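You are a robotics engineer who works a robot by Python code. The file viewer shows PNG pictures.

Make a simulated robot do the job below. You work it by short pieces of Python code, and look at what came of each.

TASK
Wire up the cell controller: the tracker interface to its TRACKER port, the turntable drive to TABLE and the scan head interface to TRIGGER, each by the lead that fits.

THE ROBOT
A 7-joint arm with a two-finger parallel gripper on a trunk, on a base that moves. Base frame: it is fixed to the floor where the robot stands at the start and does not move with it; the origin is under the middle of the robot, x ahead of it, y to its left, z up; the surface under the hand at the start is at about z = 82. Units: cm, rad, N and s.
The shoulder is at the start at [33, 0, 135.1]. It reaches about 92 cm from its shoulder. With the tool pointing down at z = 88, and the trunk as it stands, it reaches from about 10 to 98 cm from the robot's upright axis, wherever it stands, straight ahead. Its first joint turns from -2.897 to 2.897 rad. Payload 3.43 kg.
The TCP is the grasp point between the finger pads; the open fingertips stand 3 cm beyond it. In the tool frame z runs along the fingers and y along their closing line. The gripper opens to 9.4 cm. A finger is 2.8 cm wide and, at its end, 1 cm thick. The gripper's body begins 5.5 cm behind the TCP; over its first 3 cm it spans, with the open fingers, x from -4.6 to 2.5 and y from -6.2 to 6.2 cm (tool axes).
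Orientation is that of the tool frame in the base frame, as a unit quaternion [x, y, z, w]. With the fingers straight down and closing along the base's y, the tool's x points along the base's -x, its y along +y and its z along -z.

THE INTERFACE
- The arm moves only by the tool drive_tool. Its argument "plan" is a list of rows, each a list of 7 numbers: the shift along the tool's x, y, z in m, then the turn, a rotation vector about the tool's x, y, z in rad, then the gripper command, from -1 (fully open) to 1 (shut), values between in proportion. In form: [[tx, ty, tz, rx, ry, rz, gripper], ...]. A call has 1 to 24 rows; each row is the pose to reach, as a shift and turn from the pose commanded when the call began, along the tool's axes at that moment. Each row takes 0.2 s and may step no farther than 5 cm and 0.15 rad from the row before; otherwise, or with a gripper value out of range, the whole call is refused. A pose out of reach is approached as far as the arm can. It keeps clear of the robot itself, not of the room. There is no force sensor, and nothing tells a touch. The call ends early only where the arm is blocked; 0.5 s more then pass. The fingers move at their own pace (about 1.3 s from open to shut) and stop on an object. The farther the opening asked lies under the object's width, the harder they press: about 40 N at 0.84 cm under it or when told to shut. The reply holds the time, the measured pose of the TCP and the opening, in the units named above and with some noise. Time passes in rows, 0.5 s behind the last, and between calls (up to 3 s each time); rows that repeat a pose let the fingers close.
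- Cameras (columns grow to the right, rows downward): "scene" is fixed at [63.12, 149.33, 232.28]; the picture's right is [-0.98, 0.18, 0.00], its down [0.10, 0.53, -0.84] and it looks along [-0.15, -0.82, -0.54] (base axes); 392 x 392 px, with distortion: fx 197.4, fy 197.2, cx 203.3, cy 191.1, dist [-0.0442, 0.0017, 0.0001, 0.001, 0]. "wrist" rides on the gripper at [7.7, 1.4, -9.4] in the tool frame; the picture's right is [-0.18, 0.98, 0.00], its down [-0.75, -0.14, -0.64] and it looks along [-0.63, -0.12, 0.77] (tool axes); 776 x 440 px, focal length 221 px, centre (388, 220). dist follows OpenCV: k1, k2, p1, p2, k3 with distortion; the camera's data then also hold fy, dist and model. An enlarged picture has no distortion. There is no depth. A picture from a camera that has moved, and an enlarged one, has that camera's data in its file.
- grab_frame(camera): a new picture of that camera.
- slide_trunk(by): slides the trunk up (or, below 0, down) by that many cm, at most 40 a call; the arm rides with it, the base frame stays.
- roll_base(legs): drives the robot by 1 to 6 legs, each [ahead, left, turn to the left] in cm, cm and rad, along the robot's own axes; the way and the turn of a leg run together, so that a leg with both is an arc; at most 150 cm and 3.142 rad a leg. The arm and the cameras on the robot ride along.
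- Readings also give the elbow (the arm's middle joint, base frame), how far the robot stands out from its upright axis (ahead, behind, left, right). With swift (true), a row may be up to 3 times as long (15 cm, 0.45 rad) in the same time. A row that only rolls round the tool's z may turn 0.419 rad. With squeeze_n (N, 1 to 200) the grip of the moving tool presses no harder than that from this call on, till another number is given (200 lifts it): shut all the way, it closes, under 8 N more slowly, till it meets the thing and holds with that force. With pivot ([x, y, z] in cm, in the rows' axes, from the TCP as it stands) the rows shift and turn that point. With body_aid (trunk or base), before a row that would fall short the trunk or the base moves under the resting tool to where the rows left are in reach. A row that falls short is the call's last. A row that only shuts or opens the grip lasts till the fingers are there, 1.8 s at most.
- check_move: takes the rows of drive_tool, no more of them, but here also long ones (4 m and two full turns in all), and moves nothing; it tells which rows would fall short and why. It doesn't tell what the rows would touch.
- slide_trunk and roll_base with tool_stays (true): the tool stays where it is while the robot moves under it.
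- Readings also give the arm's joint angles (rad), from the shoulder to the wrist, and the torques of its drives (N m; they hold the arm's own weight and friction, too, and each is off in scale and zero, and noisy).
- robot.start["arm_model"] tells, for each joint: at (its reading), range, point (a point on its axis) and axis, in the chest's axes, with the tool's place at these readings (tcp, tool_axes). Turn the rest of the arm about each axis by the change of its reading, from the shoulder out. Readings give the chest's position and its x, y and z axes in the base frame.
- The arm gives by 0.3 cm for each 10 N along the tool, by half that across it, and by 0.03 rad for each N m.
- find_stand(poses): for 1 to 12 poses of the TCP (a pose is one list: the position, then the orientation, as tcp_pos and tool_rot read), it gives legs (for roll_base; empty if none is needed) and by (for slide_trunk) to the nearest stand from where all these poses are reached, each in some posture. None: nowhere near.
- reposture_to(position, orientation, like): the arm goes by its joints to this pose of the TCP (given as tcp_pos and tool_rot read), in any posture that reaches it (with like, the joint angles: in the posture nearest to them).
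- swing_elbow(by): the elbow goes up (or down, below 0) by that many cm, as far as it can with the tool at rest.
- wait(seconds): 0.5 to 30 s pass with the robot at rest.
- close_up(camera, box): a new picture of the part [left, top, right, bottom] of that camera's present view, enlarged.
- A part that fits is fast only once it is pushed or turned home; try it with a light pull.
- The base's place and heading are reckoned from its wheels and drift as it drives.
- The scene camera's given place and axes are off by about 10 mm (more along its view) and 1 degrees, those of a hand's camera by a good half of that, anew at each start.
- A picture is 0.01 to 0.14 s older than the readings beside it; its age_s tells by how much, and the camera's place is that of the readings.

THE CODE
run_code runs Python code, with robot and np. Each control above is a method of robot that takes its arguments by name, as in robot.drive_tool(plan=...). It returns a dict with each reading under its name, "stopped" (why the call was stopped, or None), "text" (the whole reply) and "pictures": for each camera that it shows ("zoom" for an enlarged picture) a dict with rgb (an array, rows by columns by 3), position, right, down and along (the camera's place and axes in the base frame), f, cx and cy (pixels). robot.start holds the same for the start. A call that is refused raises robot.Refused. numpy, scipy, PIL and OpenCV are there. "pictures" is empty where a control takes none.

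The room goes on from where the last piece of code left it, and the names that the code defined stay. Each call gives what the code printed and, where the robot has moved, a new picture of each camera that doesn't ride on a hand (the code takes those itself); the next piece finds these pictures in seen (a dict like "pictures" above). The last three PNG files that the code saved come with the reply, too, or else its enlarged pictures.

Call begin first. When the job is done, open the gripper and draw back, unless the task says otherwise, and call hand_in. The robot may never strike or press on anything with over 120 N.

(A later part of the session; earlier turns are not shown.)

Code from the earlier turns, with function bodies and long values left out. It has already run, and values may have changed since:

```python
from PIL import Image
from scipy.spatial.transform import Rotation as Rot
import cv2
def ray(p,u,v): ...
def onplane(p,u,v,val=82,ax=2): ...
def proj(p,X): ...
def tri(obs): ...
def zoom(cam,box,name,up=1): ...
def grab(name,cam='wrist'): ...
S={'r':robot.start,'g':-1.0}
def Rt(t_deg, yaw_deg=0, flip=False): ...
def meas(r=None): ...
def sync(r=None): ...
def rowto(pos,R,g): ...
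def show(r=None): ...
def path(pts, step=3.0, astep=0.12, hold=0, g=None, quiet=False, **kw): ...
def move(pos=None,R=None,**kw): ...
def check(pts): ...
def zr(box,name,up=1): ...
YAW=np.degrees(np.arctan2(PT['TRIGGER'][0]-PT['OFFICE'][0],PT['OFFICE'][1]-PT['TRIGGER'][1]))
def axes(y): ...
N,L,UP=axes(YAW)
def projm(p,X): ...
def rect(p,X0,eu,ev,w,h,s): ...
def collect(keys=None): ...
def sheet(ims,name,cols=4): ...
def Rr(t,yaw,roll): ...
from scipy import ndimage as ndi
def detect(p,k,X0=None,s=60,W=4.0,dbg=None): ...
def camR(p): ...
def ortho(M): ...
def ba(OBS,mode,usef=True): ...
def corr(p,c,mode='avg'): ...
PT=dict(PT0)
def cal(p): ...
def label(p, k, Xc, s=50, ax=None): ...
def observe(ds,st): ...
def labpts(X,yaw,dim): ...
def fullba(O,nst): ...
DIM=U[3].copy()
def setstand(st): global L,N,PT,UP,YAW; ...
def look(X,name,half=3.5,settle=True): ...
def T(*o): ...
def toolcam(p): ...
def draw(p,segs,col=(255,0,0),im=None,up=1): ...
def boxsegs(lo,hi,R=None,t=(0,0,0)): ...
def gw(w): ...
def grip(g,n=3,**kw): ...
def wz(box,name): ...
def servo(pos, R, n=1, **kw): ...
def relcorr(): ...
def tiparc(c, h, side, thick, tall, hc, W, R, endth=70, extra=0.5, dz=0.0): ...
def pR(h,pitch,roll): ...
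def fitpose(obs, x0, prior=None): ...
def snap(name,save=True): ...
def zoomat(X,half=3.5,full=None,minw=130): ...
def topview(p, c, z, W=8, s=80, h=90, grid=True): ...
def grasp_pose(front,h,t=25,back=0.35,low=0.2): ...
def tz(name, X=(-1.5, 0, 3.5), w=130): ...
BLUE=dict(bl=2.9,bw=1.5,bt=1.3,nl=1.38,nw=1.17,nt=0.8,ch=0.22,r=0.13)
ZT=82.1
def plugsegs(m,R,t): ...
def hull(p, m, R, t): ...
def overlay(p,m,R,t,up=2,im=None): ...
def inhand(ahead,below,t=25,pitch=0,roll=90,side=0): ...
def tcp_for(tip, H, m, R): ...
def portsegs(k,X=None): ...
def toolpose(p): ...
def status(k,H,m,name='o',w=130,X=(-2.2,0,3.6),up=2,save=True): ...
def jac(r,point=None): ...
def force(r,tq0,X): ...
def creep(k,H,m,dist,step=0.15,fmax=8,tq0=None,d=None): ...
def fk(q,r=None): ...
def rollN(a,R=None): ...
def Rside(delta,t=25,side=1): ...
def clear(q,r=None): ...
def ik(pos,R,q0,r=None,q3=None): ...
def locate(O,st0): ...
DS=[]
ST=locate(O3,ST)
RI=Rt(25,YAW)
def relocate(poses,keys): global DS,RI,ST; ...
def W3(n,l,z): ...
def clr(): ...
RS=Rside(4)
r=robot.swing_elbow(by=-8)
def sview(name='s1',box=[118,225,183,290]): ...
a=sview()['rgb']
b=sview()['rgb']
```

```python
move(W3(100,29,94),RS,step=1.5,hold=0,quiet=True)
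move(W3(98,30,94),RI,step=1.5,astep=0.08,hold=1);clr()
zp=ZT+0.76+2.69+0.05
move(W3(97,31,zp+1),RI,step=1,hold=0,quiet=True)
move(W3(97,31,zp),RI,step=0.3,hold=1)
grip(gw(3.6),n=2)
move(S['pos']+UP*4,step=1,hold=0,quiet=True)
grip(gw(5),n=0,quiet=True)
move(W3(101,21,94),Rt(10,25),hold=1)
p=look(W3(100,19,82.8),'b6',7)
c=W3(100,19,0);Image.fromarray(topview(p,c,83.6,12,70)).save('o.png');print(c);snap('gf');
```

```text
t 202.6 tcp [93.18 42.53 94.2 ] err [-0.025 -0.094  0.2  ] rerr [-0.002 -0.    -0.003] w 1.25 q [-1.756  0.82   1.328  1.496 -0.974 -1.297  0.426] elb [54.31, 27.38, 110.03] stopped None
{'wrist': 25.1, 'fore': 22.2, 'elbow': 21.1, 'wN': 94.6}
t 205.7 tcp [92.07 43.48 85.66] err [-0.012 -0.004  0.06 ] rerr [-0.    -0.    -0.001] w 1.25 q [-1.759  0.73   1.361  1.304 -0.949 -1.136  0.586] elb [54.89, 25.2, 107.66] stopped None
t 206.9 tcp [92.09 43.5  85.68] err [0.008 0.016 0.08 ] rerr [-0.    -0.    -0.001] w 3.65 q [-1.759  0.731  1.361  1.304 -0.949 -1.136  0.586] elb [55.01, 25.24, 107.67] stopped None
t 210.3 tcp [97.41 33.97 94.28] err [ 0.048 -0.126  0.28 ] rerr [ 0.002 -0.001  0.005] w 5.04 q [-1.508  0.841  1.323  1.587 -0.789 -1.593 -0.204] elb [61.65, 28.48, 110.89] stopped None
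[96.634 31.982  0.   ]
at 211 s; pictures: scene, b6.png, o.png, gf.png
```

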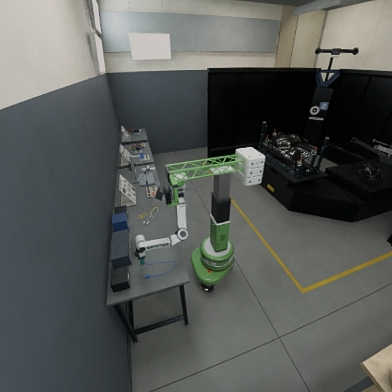

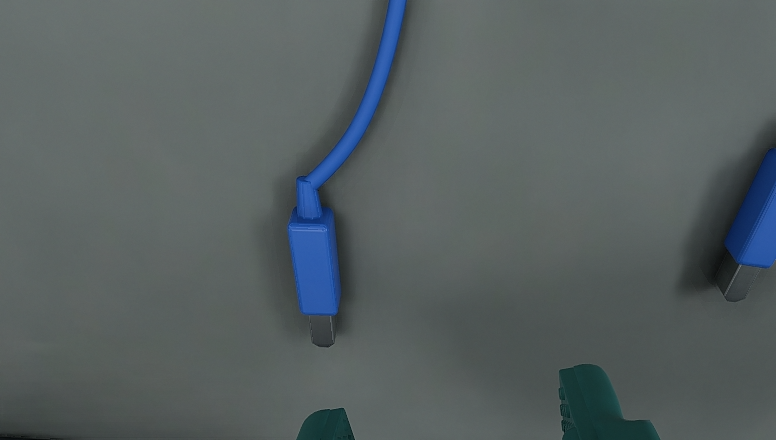

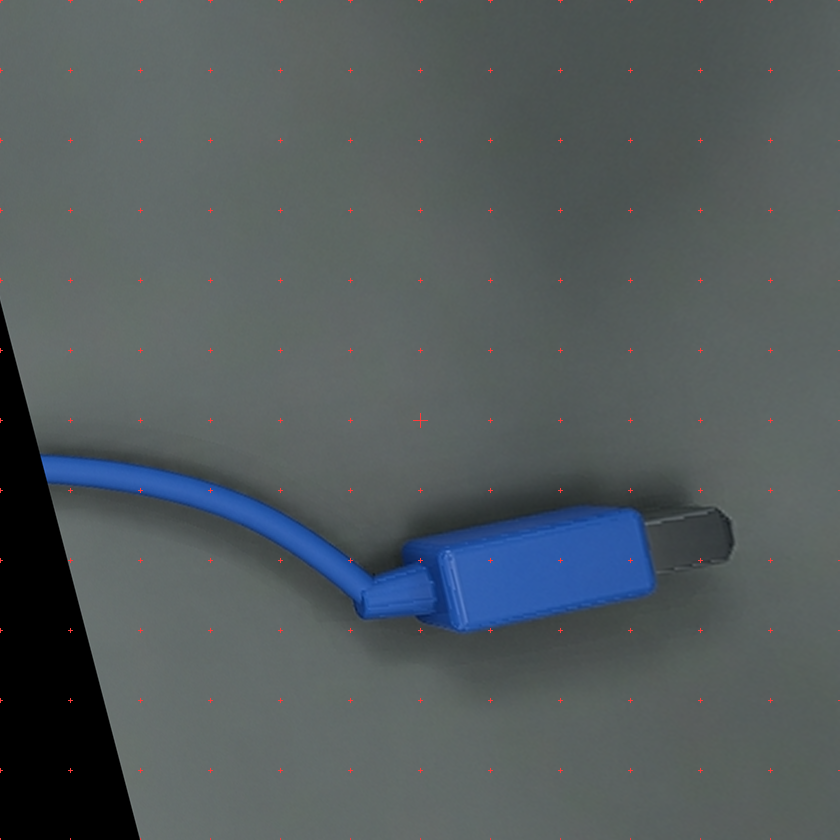

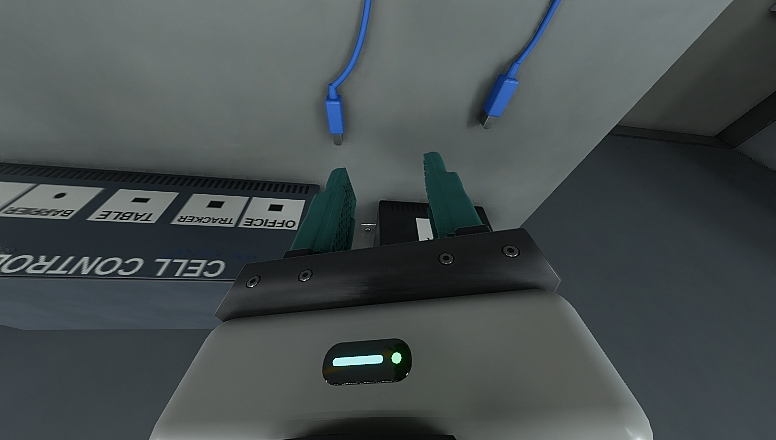

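```python
def tv(c,s,W,u,v): return np.array([c[0]+(u-W*s/2)/s,c[1]-(v-W*s/2)/s])
def pose2(c,s,W,f,r):
    a,b=tv(c,s,W,*f),tv(c,s,W,*r);h=np.degrees(np.arctan2(*(a-b)[::-1]));print('front',a,'heading',round(h,1),'len',round(np.linalg.norm(a-b),2));return a,h
def approach(front,h,t=25,open_=3.4,back=0.35,low=0.15):
    gp,gR=grasp_pose(front,h,t,back,low)
    grip(gw(open_),n=0,quiet=True)
    move(gp+[0,0,4],gR,hold=1,quiet=True)
    move(gp+[0,0,0.8],gR,step=1,hold=1,quiet=True)
    return move(gp,gR,step=0.4,hold=1)
fB,hB=pose2(c,70,12,(650,548),(450,590))
approach(fB,hB)
p=tz('g1',w=160);a=p['rgb']
grip(1.0,n=4,squeeze_n=10)
b=tz('g2',w=160)['rgb'];sheet([a,b],'sh',2)
zB=S['pos'][2]
move(S['pos']+UP*1.5,step=0.7,quiet=True)
move(W3(86,4,zB+1.5),Rt(25,-5),step=1.2,astep=0.06,hold=1)
sview();
```

```text
front [99.92  30.154] heading 11.9 len 2.92
t 215.3 tcp [96.95 29.4  85.48] err [-0.145 -0.16  -0.081] rerr [-0.001  0.002  0.   ] w 3.36 q [-1.789  0.644  1.592  1.656 -0.681 -1.192  0.086] elb [55.77, 22.32, 105.08] stopped None
t 218.1 tcp [97.   29.5  85.63] err [-0.095 -0.06   0.069] rerr [-0.003  0.002 -0.   ] w 1.24 q [-1.785  0.644  1.588  1.653 -0.682 -1.192  0.086] elb [55.77, 22.32, 105.08] stopped None
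t 222.7 tcp [84.77 15.16 87.28] err [ 0.042 -0.112  0.219] rerr [ 0.001 -0.002  0.008] w 1.24 q [-2.262  0.815  2.187  2.149 -0.675 -1.157  0.098] elb [43.46, 19.77, 107.82] stopped None
at 223 s; pictures: scene, sh.png, s1.png
```

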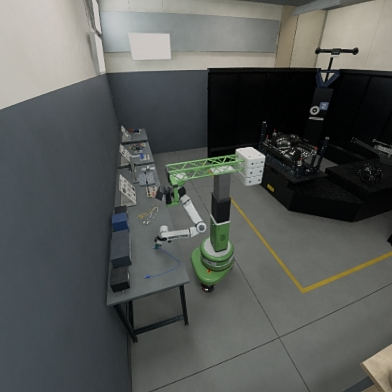

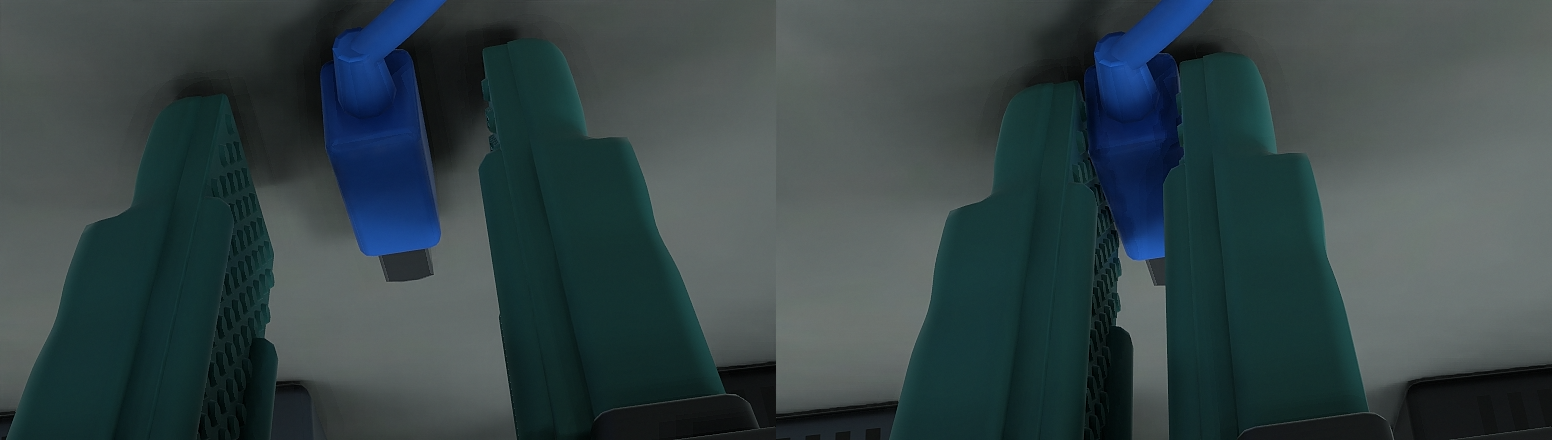

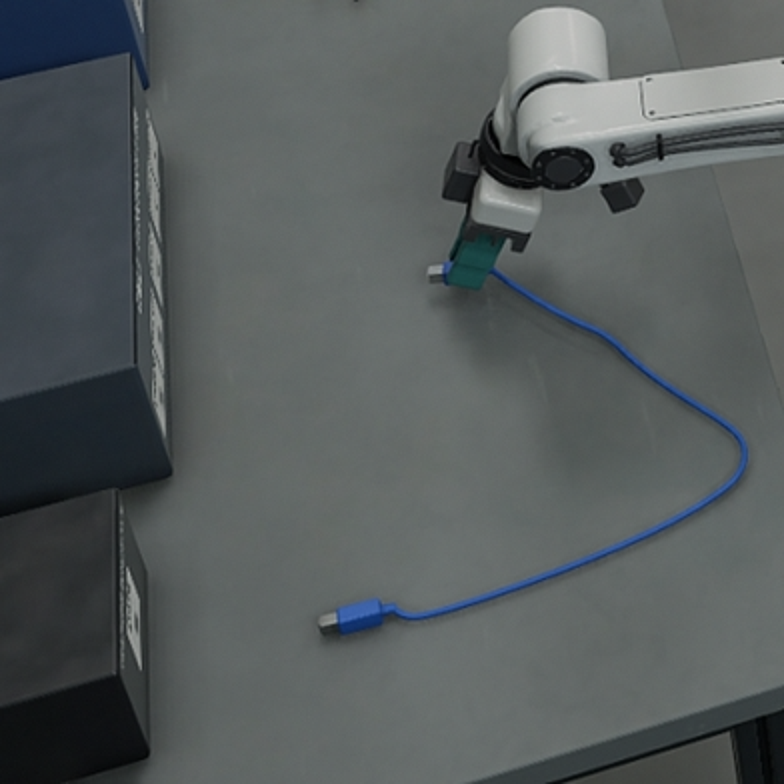

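```python
move(W3(87,3,zB+0.03),step=0.4,hold=1)
grip(gw(3.6),n=2,quiet=True)
move(S['pos']+UP*5,step=1,quiet=True)
move(W3(101,31,92),Rt(5,YAW),hold=1)
c=W3(99,31,0);p=look(c+UP*82.8,'b6',5)
Image.fromarray(topview(p,c,83.6,10,80)).save('o.png');sview();
```

```text
t 224.3 tcp [85.85 14.55 85.63] err [-0.     0.138  0.039] rerr [0.001 0.001 0.001] w 1.24 q [-2.232  0.782  2.199  2.103 -0.646 -1.138  0.096] elb [44.56, 19.51, 107.01] stopped None
t 229.8 tcp [96.28 43.91 91.92] err [ 0.232 -0.099 -0.08 ] rerr [ 0.    -0.001  0.006] w 3.63 q [-1.429  0.993  1.321  1.159 -0.977 -1.459  0.339] elb [63.64, 31.62, 115.19] stopped None
at 230 s; pictures: scene, b6.png, o.png, s1.png
```

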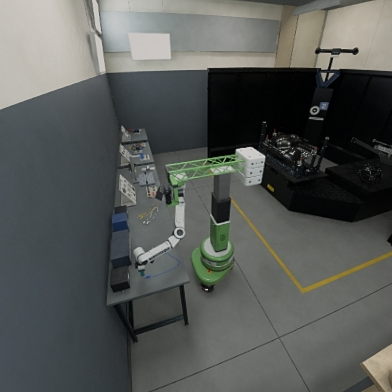

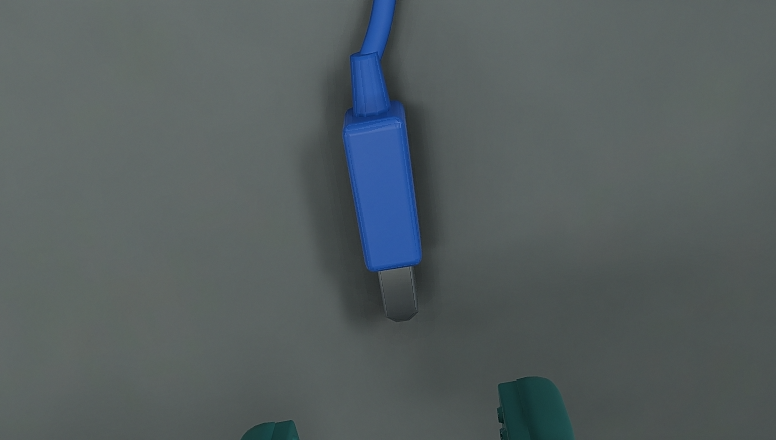

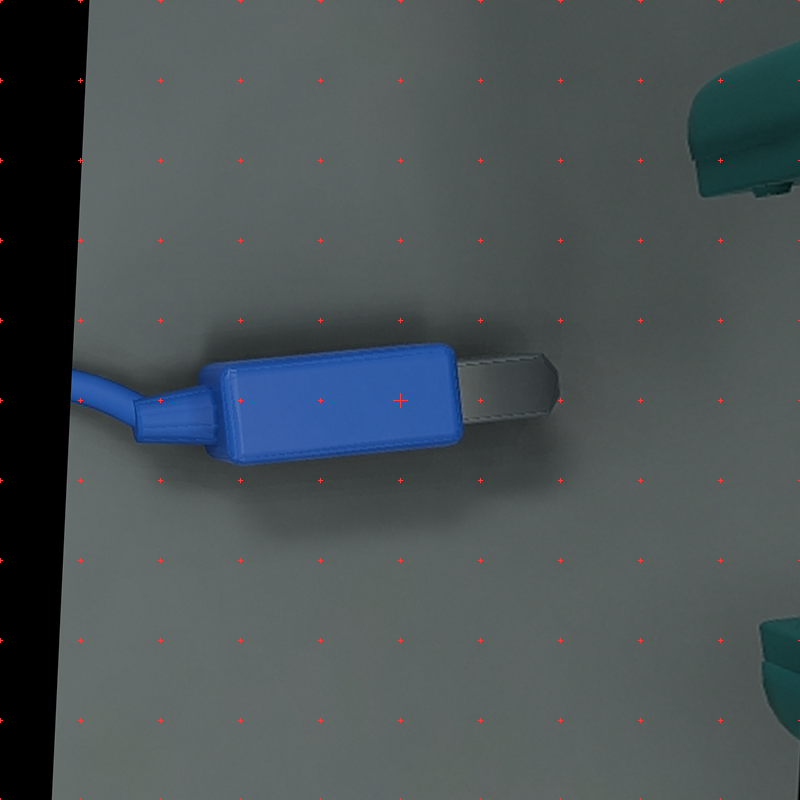

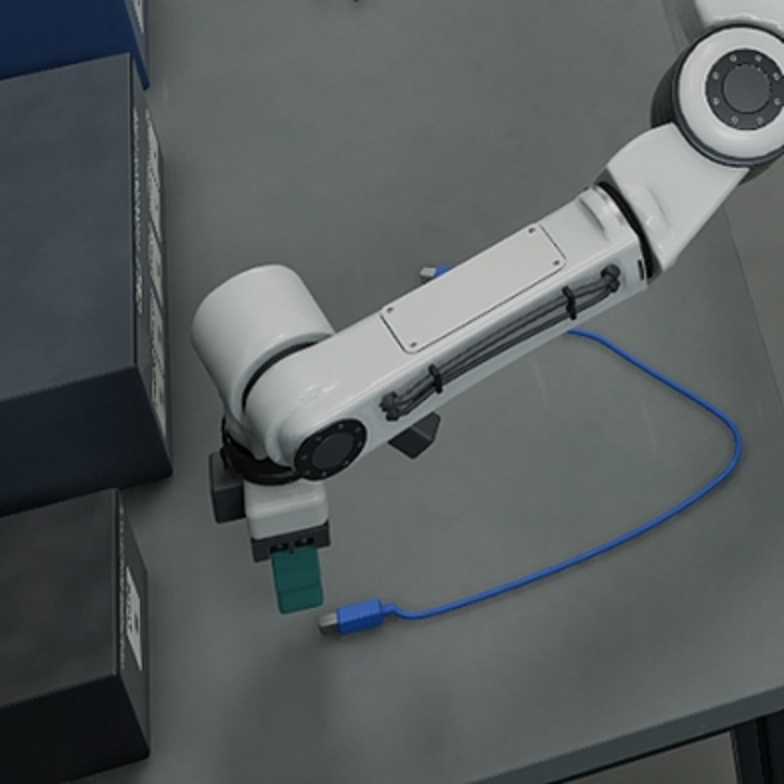

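```python
fA,hA=pose2(c,80,10,(460,392),(226,413))
approach(fA,hA,back=0.5)
a=tz('g1',w=160)
grip(1.0,n=4,squeeze_n=15)
p=tz('g2',X=(-1,0,3.4),w=130)
t,R=toolpose(p);print('tcp',t,'below',t[2]-(ZT+.76),'ahead',(np.r_[fA,0]-t)@axes(hA)[0])
H=inhand((np.r_[fA,0]-t)@axes(hA)[0],t[2]-(ZT+.76),side=-0.03)
move(S['pos']+UP*3,step=0.7,hold=1)
p=tz('g3',X=(-1,0,3.4),w=130)
im=overlay(toolcam(p),BLUE,*H,up=3);Image.fromarray(im[:1100,700:1700]).save('o.png')
```

```text
front [94.815 43.847] heading 5.1 len 2.94
t 235.0 tcp [91.75 43.36 85.41] err [-0.041 -0.215 -0.151] rerr [0.002 0.    0.001] w 3.5 q [-1.765  0.747  1.386  1.293 -0.984 -1.127  0.63 ] elb [55.2, 25.52, 107.89] stopped None
t 238.2 tcp [91.86 43.41 85.63] err [ 0.069 -0.165  0.069] rerr [0.    0.003 0.001] w 1.22 q [-1.766  0.749  1.384  1.293 -0.986 -1.131  0.63 ] elb [55.2, 25.52, 107.89] stopped None
tcp [91.801 43.465 85.586] below 2.725880897300385 ahead 3.03638573320296
t 239.5 tcp [91.94 43.38 88.5 ] err [ 0.149 -0.195 -0.061] rerr [0.002 0.003 0.001] w 1.22 q [-1.778  0.785  1.388  1.368 -0.998 -1.182  0.574] elb [54.25, 26.34, 108.8] stopped None
at 240 s; pictures: scene, o.png
```

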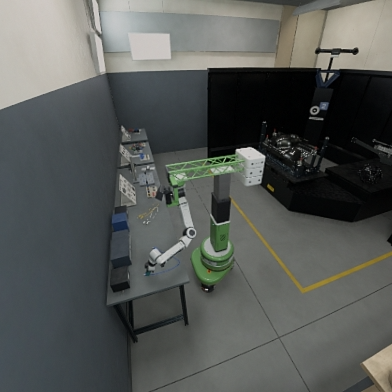

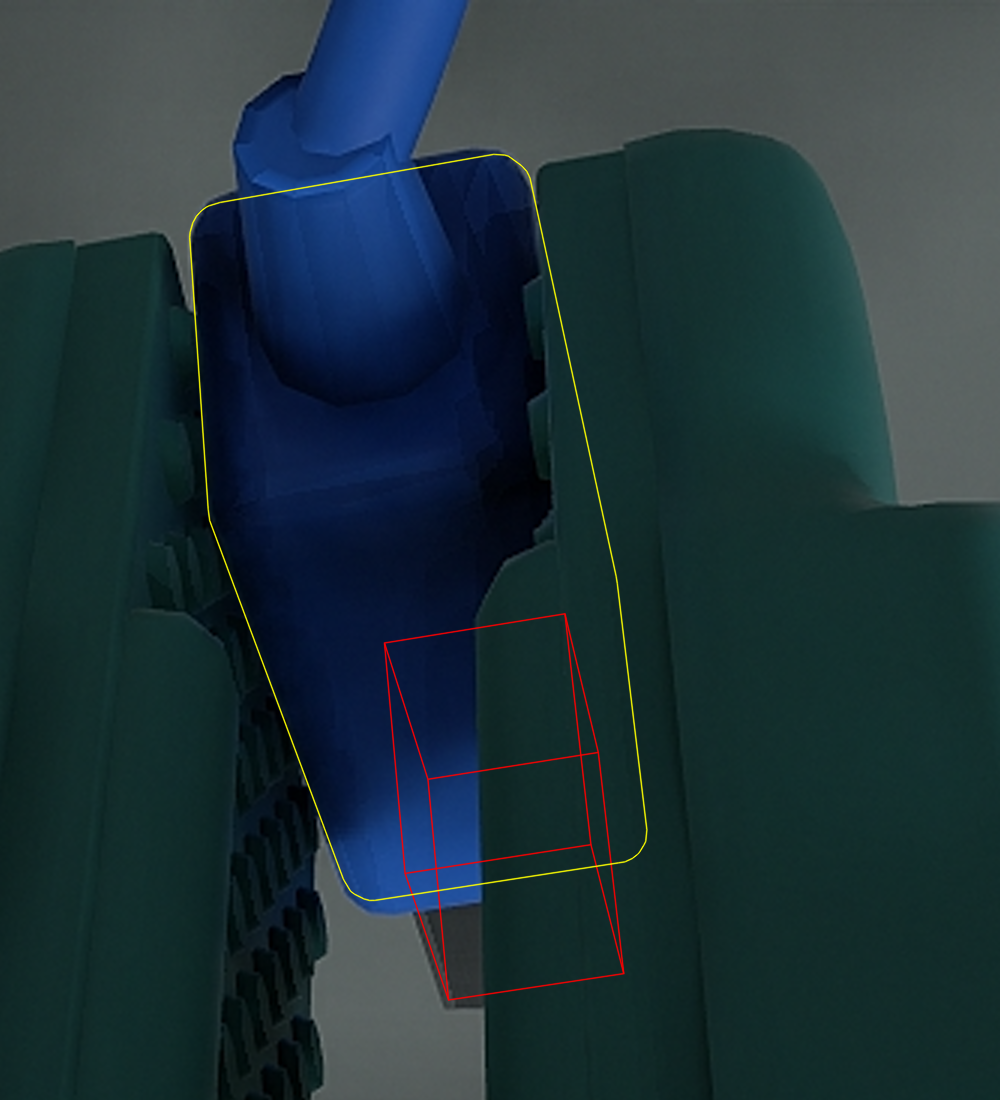

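```python
H=inhand(3.03,2.69,side=-0.03,pitch=-0.5)
def plate_clear(pos,R):
    c=np.array([[x,y,z] for x in(-2.5,2.5) for y in(-4.55,4.55) for z in(-5.5,-12)]);return round(float((R.apply(c)+pos)[:,2].min()-ZT),2)
RS=Rside(4.5)
pre=tcp_for(PT['DATA']-N*2.0,H,BLUE,RS);print(pre,pre@N,pre@L,plate_clear(pre,RS))
move(W3(98,28,94),RI,step=1.5,astep=0.08,quiet=True)
move(W3(100,26,94),RS,step=1.5,astep=0.08,hold=1);clr()
move(pre+UP*3,RS,step=1,hold=1);clr()
def lower(d,step=0.25,fmax=4):
    tq0=None
    for i in range(int(round(d/step))):
        r=move(S['pos']-UP*step,quiet=True);t,R=meas()
        if i<=1: tq0=np.array(r['joint torques'])
        F=force(r,tq0,t+R.apply([0,0,-8]))
        print('z %.2f cmd %.2f plate %.2f'%(t[2],S['pos'][2],plate_clear(t,R)),np.round(F,1))
        if r['stopped'] or abs(F[2])>fmax: return False
    return True
lower(3);clr()
sview();status('DATA',H,BLUE,w=200);
```

```text
[101.754  40.293  86.889] 106.16771730064963 26.565202576404293 0.68
t 245.2 tcp [95.73 39.02 93.97] err [ 0.016  0.099 -0.03 ] rerr [-0.     0.001  0.005] w 1.22 q [-1.648  0.778  1.96   1.833  0.789 -1.511 -0.068] elb [57.74, 25.78, 107.22] stopped None
{'wrist': 9.7, 'fore': 17.2, 'elbow': 18.2, 'wN': 96.4}
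t 247.2 tcp [101.74  40.34  89.95] err [-0.014  0.047  0.061] rerr [-0.003  0.001  0.005] w 1.22 q [-1.379  0.705  1.752  1.51   0.813 -1.414 -0.154] elb [64.91, 23.3, 105.97] stopped None
{'wrist': 5.2, 'fore': 13.4, 'elbow': 16.9, 'wN': 103.4}
z 89.69 cmd 89.64 plate 3.48 [0. 0. 0.]
z 89.41 cmd 89.39 plate 3.20 [0. 0. 0.]
z 89.18 cmd 89.14 plate 2.97 [-2.2 -0.7  1.3]
z 88.96 cmd 88.89 plate 2.75 [-1.2 -0.2  0.8]
z 88.77 cmd 88.64 plate 2.56 [-0.9 -0.3  0.7]
z 88.43 cmd 88.39 plate 2.22 [-0.7 -0.2  0.4]
z 88.16 cmd 88.14 plate 1.95 [-1.4 -0.4  1.1]
z 88.01 cmd 87.89 plate 1.80 [-1.3  0.1  0.7]
z 87.62 cmd 87.64 plate 1.41 [-1.  -0.8  0.7]
z 87.43 cmd 87.39 plate 1.22 [-0.3  0.7 -0.7]
z 87.07 cmd 87.14 plate 0.86 [-1.2 -0.2  0.4]
z 86.89 cmd 86.89 plate 0.68 [-0.6  0.3  0.2]
{'wrist': 2.1, 'fore': 10.8, 'elbow': 16.3, 'wN': 104.0}
tip rel port N,L,U [-2.021  0.054  0.01 ] ypr [ -0.439   1.888 175.891] w 1.22 tq [0.83, 9.55, -9.07, 6.57, 1.4, -0.12, 0.11]
at 254 s; pictures: scene, s1.png, o.png
```

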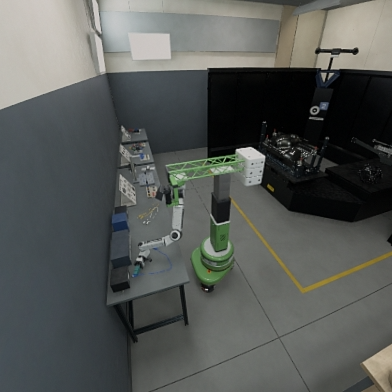

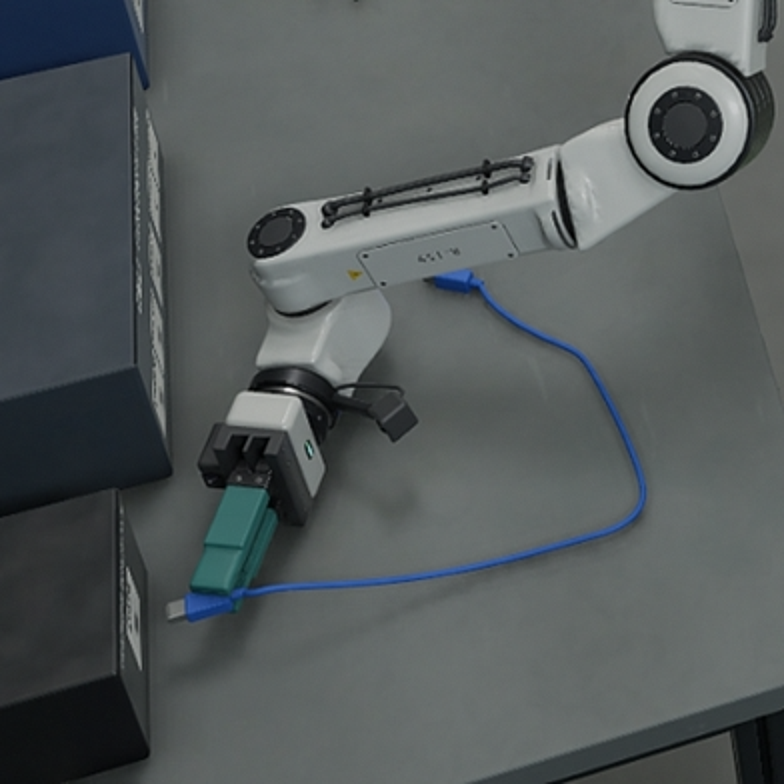

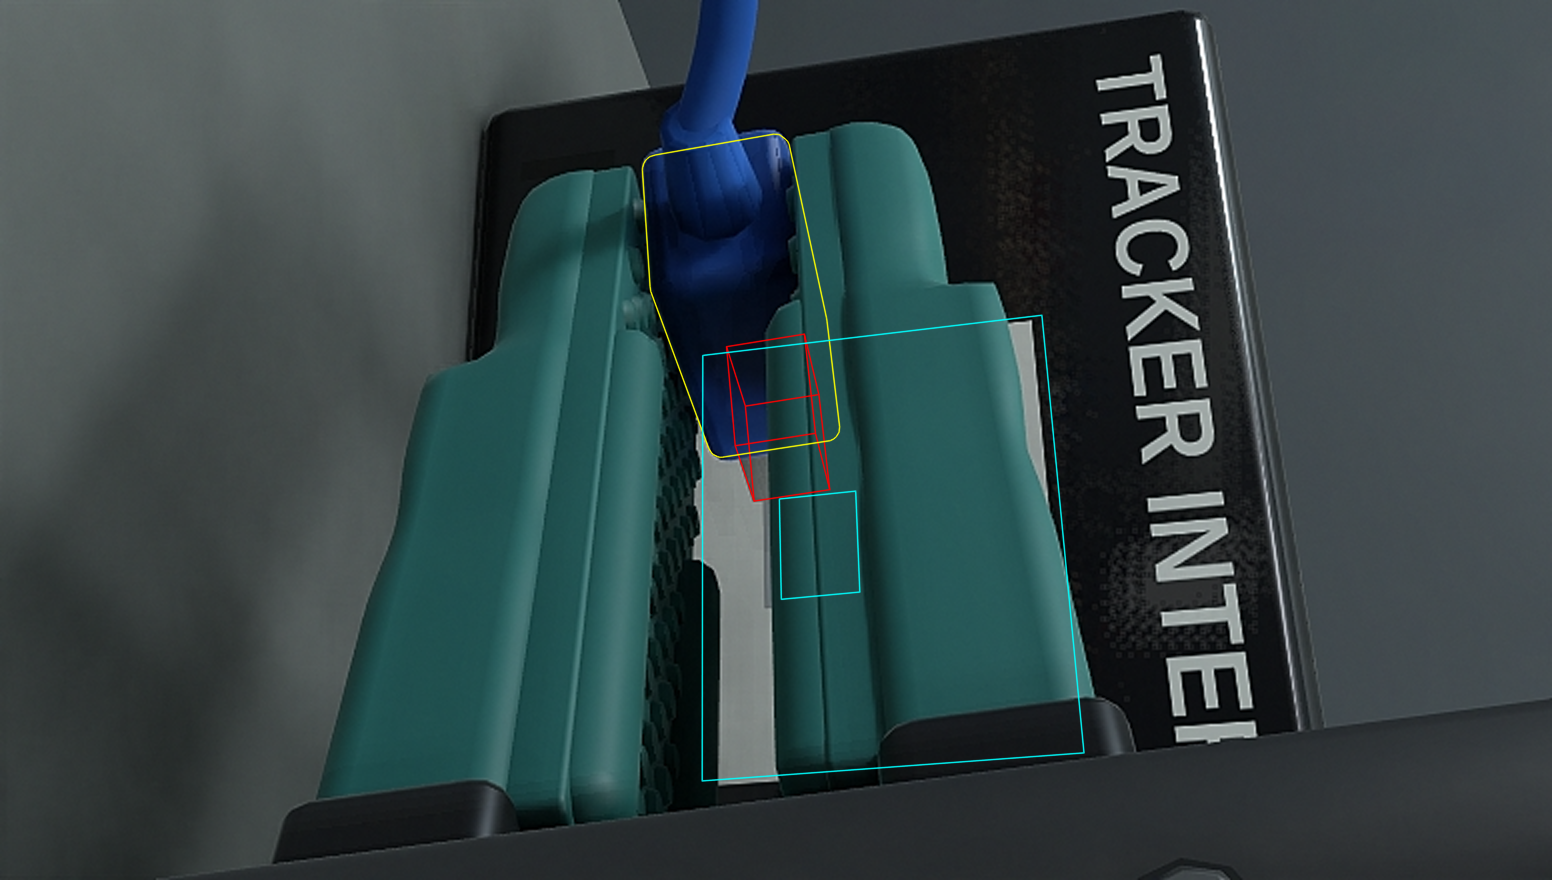

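```python
def edgeoff(p,k,s=60):
    W=8.0;im=rect(p,PT[k],-L,-UP,W,W,s).astype(np.float32);g=im.mean(2)
    green=(im[...,1]-im[...,0]>18)&(im[...,1]>im[...,2]-4)
    lab=(g>60)&(np.ptp(im,axis=2)<0.22*g)
    ex=dict(l=-DIM[0],r=DIM[0],t=-DIM[1],b=DIM[2]);out={}
    for e,v in ex.items():
        sg=1 if e in'lt' else -1;vals=[]
        for a in(np.arange(-2.7,1.3,.05) if e in'lr' else np.arange(-2.7,2.7,.05)):
            ia=int((a+W/2)*s);i0=int((v+W/2-.45)*s);i1=int((v+W/2+.45)*s)
            sl=(slice(ia,ia+1),slice(i0,i1)) if e in'lr' else (slice(i0,i1),slice(ia,ia+1))
            pr=g[sl].ravel();gr=green[sl].ravel();lb=lab[sl].ravel()
            d=np.diff(ndi.gaussian_filter1d(pr,1.0))*sg;j=d.argmax()
            if d[j]<9 or j<7 or j>len(d)-8: continue
            ji,jo=j+sg*4+(sg>0),j-sg*4+(sg<0)
            if not lb[ji] or gr[j-6:j+7].any() or pr[jo]<1 or pr[jo]>.6*pr[ji]: continue
            w=np.clip(d[j-2:j+3],0,None);vals.append((i0+1+(w*np.arange(j-2,j+3)).sum()/w.sum())/s-W/2-v)
        if len(vals)>=3: out[e]=(round(float(np.median(vals)),3),len(vals))
    h=[out[e][0] for e in'lr' if e in out];v=[out[e][0] for e in'tb' if e in out]
    return (-np.mean(h) if h else None),(-np.mean(v) if v else None),out
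def align(k,H,m,w=200):
    p=tz('_s',X=(-2.2,0,3.6),w=w);t,R=toolpose(p)
    tip=t+R.apply(H[1]+H[0].apply([m['nl'],0,0]));d=tip-PT[k];dl,du,o=edgeoff(p,k)
    e=np.array([d@N,d@L-(dl or 0),d[2]-(du or 0)])
    print('tip rel real port',e,'raw',np.array([d@N,d@L,d[2]]),o);return e
e=align('DATA',H,BLUE)
move(S['pos']+N*1.4-L*e[1]-UP*e[2],step=0.3,hold=1)
e=align('DATA',H,BLUE);status('DATA',H,BLUE,w=160);
```

```text
tip rel real port [-2.021  0.116 -0.02 ] raw [-2.021  0.054  0.01 ] {'l': (0.055, 5), 'r': (0.068, 14), 't': (0.126, 42), 'b': (-0.186, 86)}
t 255.3 tcp [102.97  40.25  86.88] err [-0.187 -0.112 -0.028] rerr [0.    0.002 0.003] w 1.22 q [-1.272  0.675  1.689  1.358  0.845 -1.375 -0.229] elb [67.45, 22.13, 105.45] stopped None
tip rel real port [-0.701 -0.142 -0.059] raw [-0.701 -0.205  0.056] {'l': (0.064, 18), 'r': (0.061, 12), 't': (0.035, 66), 'b': (-0.264, 29)}
tip rel port N,L,U [-0.701 -0.205  0.056] ypr [ -0.412   1.999 175.906] w 1.22 tq [0.6, 10.47, -8.86, 6.96, 1.21, -0.19, 0.24]
at 255 s; pictures: scene, o.png
```

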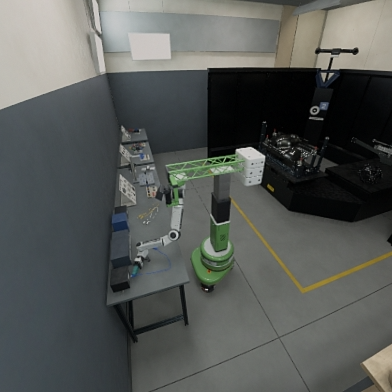

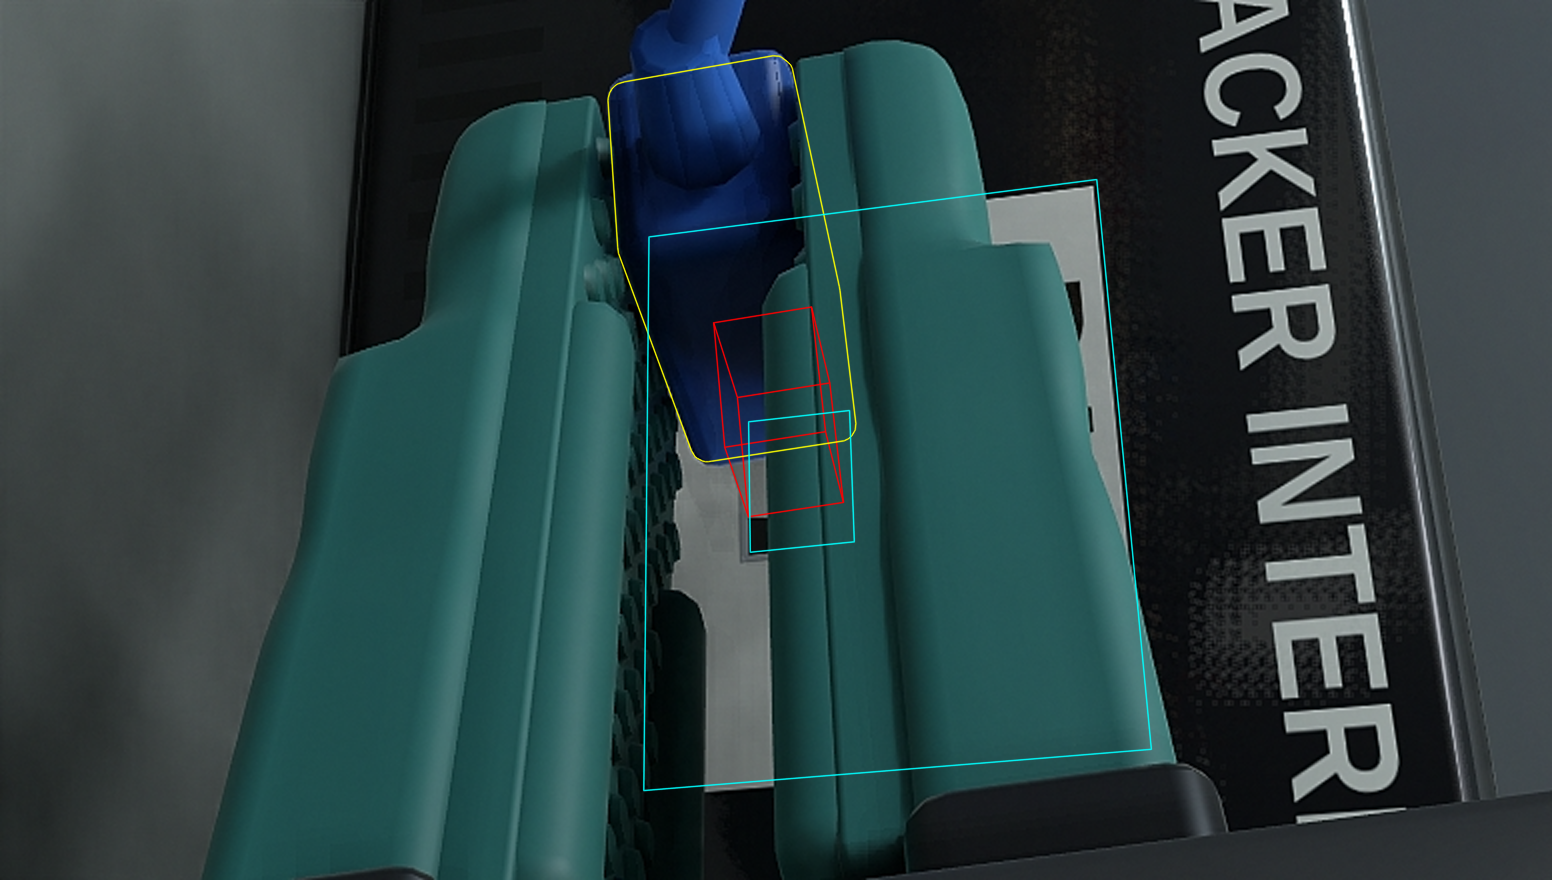

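```python
def align(k,H,m,w=200,use='lrt'):
    p=tz('_s',X=(-2.2,0,3.6),w=w);t,R=toolpose(p)
    tip=t+R.apply(H[1]+H[0].apply([m['nl'],0,0]));d=tip-PT[k];_,_,o=edgeoff(p,k)
    h=[o[e][0] for e in'lr' if e in o and e in use];v=[o[e][0] for e in'tb' if e in o and e in use]
    e=np.array([d@N,d@L+(np.mean(h) if h else 0),d[2]+(np.mean(v) if v else 0)])
    print('tip rel real port',e,'raw',np.array([d@N,d@L,d[2]]),o);return e
move(S['pos']+N*0.25+L*0.12-UP*0.08,step=0.3,hold=1,quiet=True)
e=align('DATA',H,BLUE)
tq0=creep('DATA',H,BLUE,2.1,fmax=8)
e=align('DATA',H,BLUE);status('DATA',H,BLUE,w=160);
```

```text
tip rel real port [-0.314  0.058 -0.04 ] raw [-0.314 -0.084 -0.15 ] {'l': (0.14, 21), 'r': (0.144, 11), 't': (0.11, 80), 'b': (-0.157, 32)}
cmdN -0.20 tip [-0.263 -0.109 -0.068] F [0. 0. 0.] w 1.22
cmdN -0.05 tip [ 0.082 -0.013 -0.038] F [-0.9 -0.5  0.1] w 1.22
cmdN 0.10 tip [ 0.103 -0.087  0.012] F [-0.9 -0.1  0.1] w 1.22
cmdN 0.25 tip [ 0.363  0.051 -0.097] F [ 0.4  0.6 -0.9] w 1.22
cmdN 0.40 tip [ 0.293 -0.136 -0.052] F [ 0.5 -0.4 -1.1] w 1.22
cmdN 0.55 tip [ 0.301 -0.146 -0.048] F [ 2.6 -0.7  0.4] w 1.22
cmdN 0.70 tip [ 0.306 -0.     0.076] F [ 9.2  1.4 -0.6] w 1.22
tip rel real port [ 0.299 -0.     0.014] raw [ 0.299 -0.046  0.03 ] {'l': (0.031, 19), 'r': (0.06, 11), 't': (-0.016, 78)}
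tip rel port N,L,U [ 0.299 -0.046  0.03 ] ypr [ -0.013   2.029 175.873] w 1.22 tq [3.47, 11.81, -9.3, 8.37, 1.96, 1.63, 0.18]
at 259 s; pictures: scene, o.png
```

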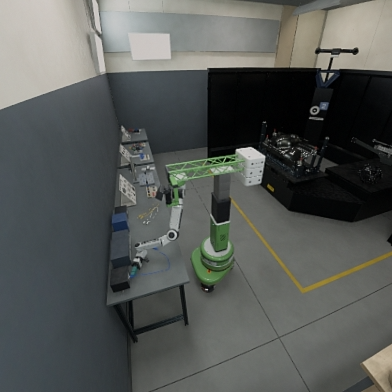

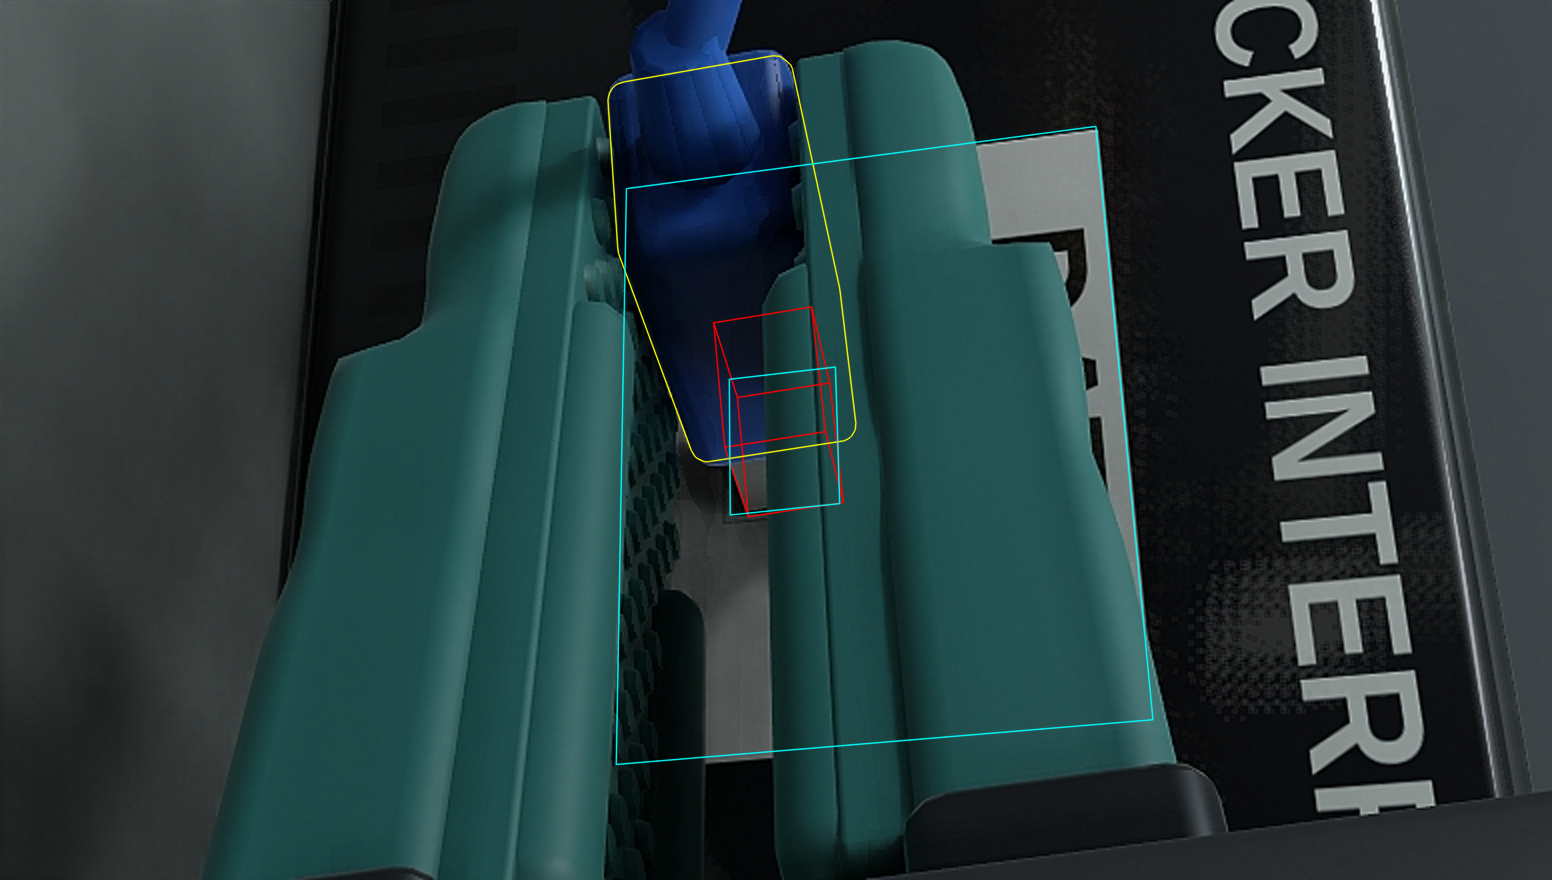

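```python
def tipof(H,m,pos=None,R=None):
    pos=S['pos'] if pos is None else pos;R=S['R'] if R is None else R
    return pos+R.apply(H[1]+H[0].apply([m['nl'],0,0]))
move(S['pos']-N*0.9,step=0.3,quiet=True)
tip=tipof(H,BLUE)
RS=Rot.from_euler('z',0.3,degrees=True)*Rside(2.6)
pos=tcp_for(tip,H,BLUE,RS);print(plate_clear(pos,RS))
tq=np.array(S['r']['joint torques'])
r=move(pos,RS,astep=0.01,hold=1);clr();print(force(r,tq,S['pos']+RS.apply([0,0,-8])),plate_clear(*meas()))
e=align('DATA',H,BLUE)
tq0=creep('DATA',H,BLUE,1.9,fmax=5)
e=align('DATA',H,BLUE);status('DATA',H,BLUE,w=130);
```

```text
0.29
t 261.6 tcp [103.63  40.35  86.68] err [ 0.078 -0.153 -0.007] rerr [-0.001 -0.004  0.004] w 1.22 q [-1.222  0.668  1.662  1.299  0.883 -1.382 -0.269] elb [68.47, 21.65, 105.37] stopped None
{'wrist': 1.1, 'fore': 10.0, 'elbow': 16.3, 'wN': 106.2}
[-1.513  0.334  0.892] 0.27
tip rel real port [-0.21   0.024  0.056] raw [-0.21  -0.177 -0.02 ] {'l': (0.202, 18), 'r': (0.199, 11), 't': (0.076, 73), 'b': (-0.296, 16)}
cmdN -0.05 tip [-0.226 -0.091  0.045] F [0. 0. 0.] w 1.22
cmdN 0.10 tip [ 0.02   0.018 -0.025] F [-0.1  0.1  0.2] w 1.22
cmdN 0.25 tip [ 0.277 -0.096  0.12 ] F [0.3 0.4 0.8] w 1.22
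cmdN 0.40 tip [ 0.326  0.031 -0.   ] F [1.9 0.4 0.3] w 1.22
cmdN 0.55 tip [ 0.344  0.02  -0.005] F [ 2.4 -0.9  1. ] w 1.22
cmdN 0.70 tip [ 0.378  0.08  -0.095] F [ 7.2  1.  -0.5] w 1.22
tip rel real port [0.496 0.072 0.023] raw [0.496 0.026 0.014] {'l': (0.058, 18), 'r': (0.034, 10), 't': (0.009, 87)}
tip rel port N,L,U [0.496 0.026 0.014] ypr [  0.348   1.01  177.658] w 1.22 tq [2.74, 11.83, -8.21, 8.1, 1.7, 1.21, 0.2]
at 265 s; pictures: scene, o.png
```

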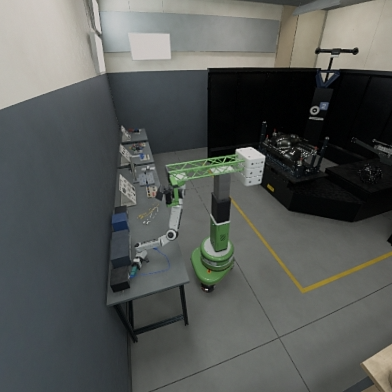

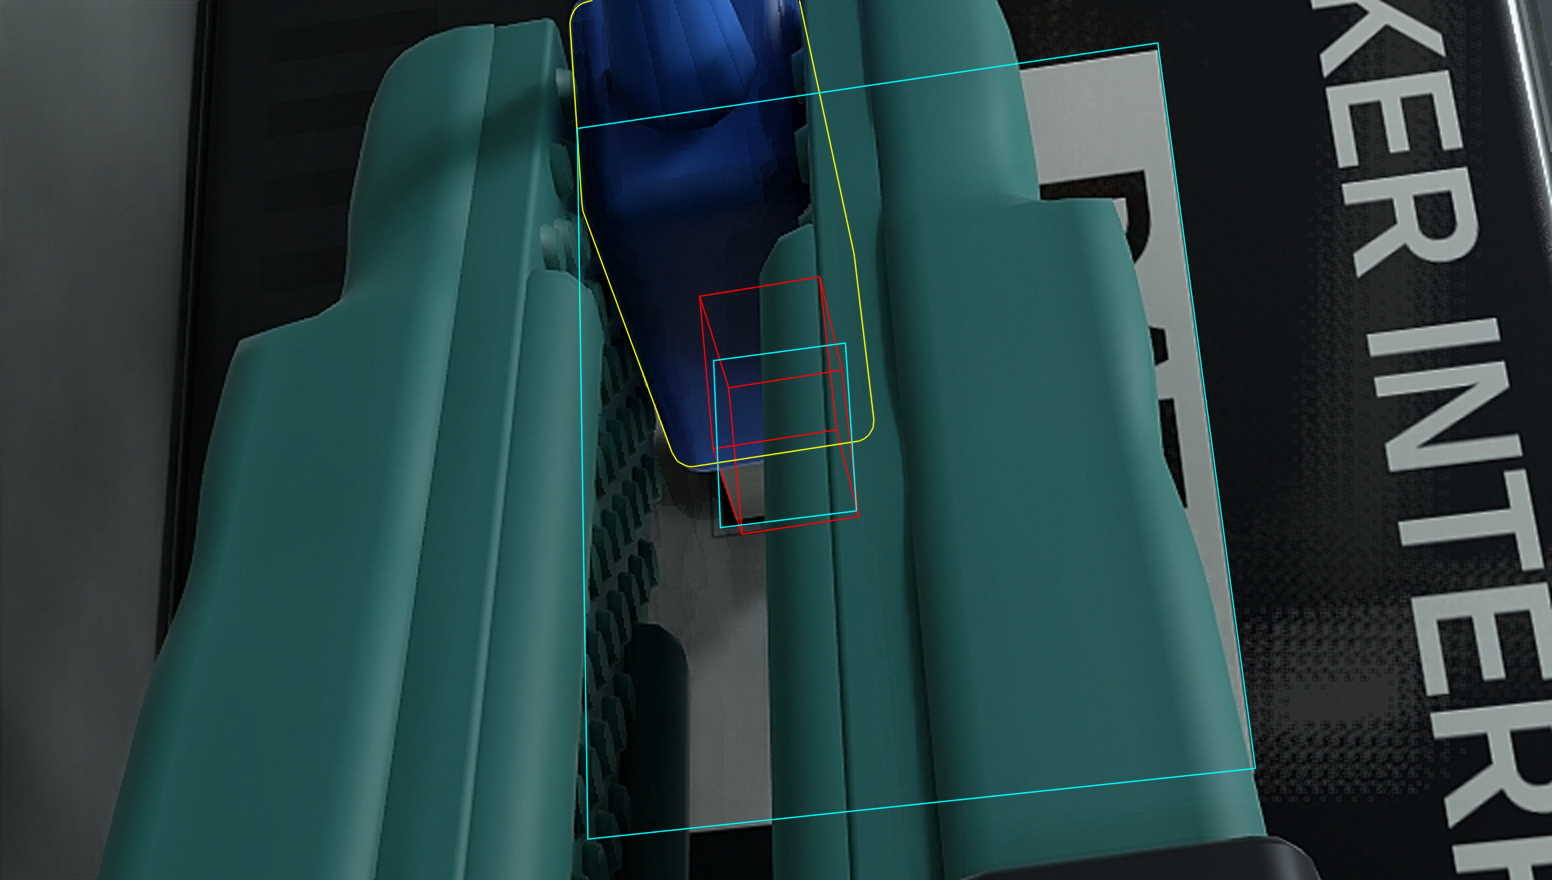

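```python
grip(1.0,n=2,squeeze_n=30)
creep('DATA',H,BLUE,1.2,step=0.12,fmax=19,tq0=tq0)
e=align('DATA',H,BLUE);status('DATA',H,BLUE,w=130);
```

```text
t 265.3 tcp [104.18  40.63  86.65] err [-0.264  0.009 -0.037] rerr [-0.     0.     0.005] w 1.19 q [-1.187  0.672  1.634  1.269  0.874 -1.375 -0.271] elb [69.16, 21.52, 105.74] stopped None
cmdN 0.82 tip [ 0.666  0.06  -0.154] F [ 6.1  1.  -0.3] w 1.19
cmdN 0.94 tip [ 0.708  0.101 -0.131] F [ 6.4 -0.3  0.5] w 1.19
cmdN 1.06 tip [ 0.758  0.105 -0.13 ] F [ 9.3  1.2 -0.4] w 1.19
cmdN 1.18 tip [ 0.828 -0.056 -0.1  ] F [ 9.9  1.4 -1.9] w 1.19
cmdN 1.30 tip [ 0.838  0.043 -0.1  ] F [12.3  0.  -2.2] w 1.19
cmdN 1.42 tip [0.895 0.024 0.079] F [13.9  1.2 -0.7] w 1.19
cmdN 1.54 tip [0.905 0.023 0.079] F [15.6  2.2 -1.4] w 1.19
cmdN 1.66 tip [ 1.129  0.113 -0.075] F [13.6  2.5 -0.9] w 1.19
cmdN 1.78 tip [ 1.254 -0.085 -0.155] F [13.4  1.5 -0.5] w 1.19
cmdN 1.90 tip [ 1.367 -0.034 -0.076] F [14.   0.6 -0. ] w 1.19
tip rel real port [1.334 0.025 0.008] raw [ 1.334 -0.018  0.046] {'l': (0.043, 20), 't': (-0.038, 108)}
tip rel port N,L,U [ 1.334 -0.018  0.046] ypr [  0.651   1.041 177.606] w 1.19 tq [5.85, 13.45, -8.73, 9.69, 2.37, 2.57, 0.14]
at 270 s; pictures: scene, o.png
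```

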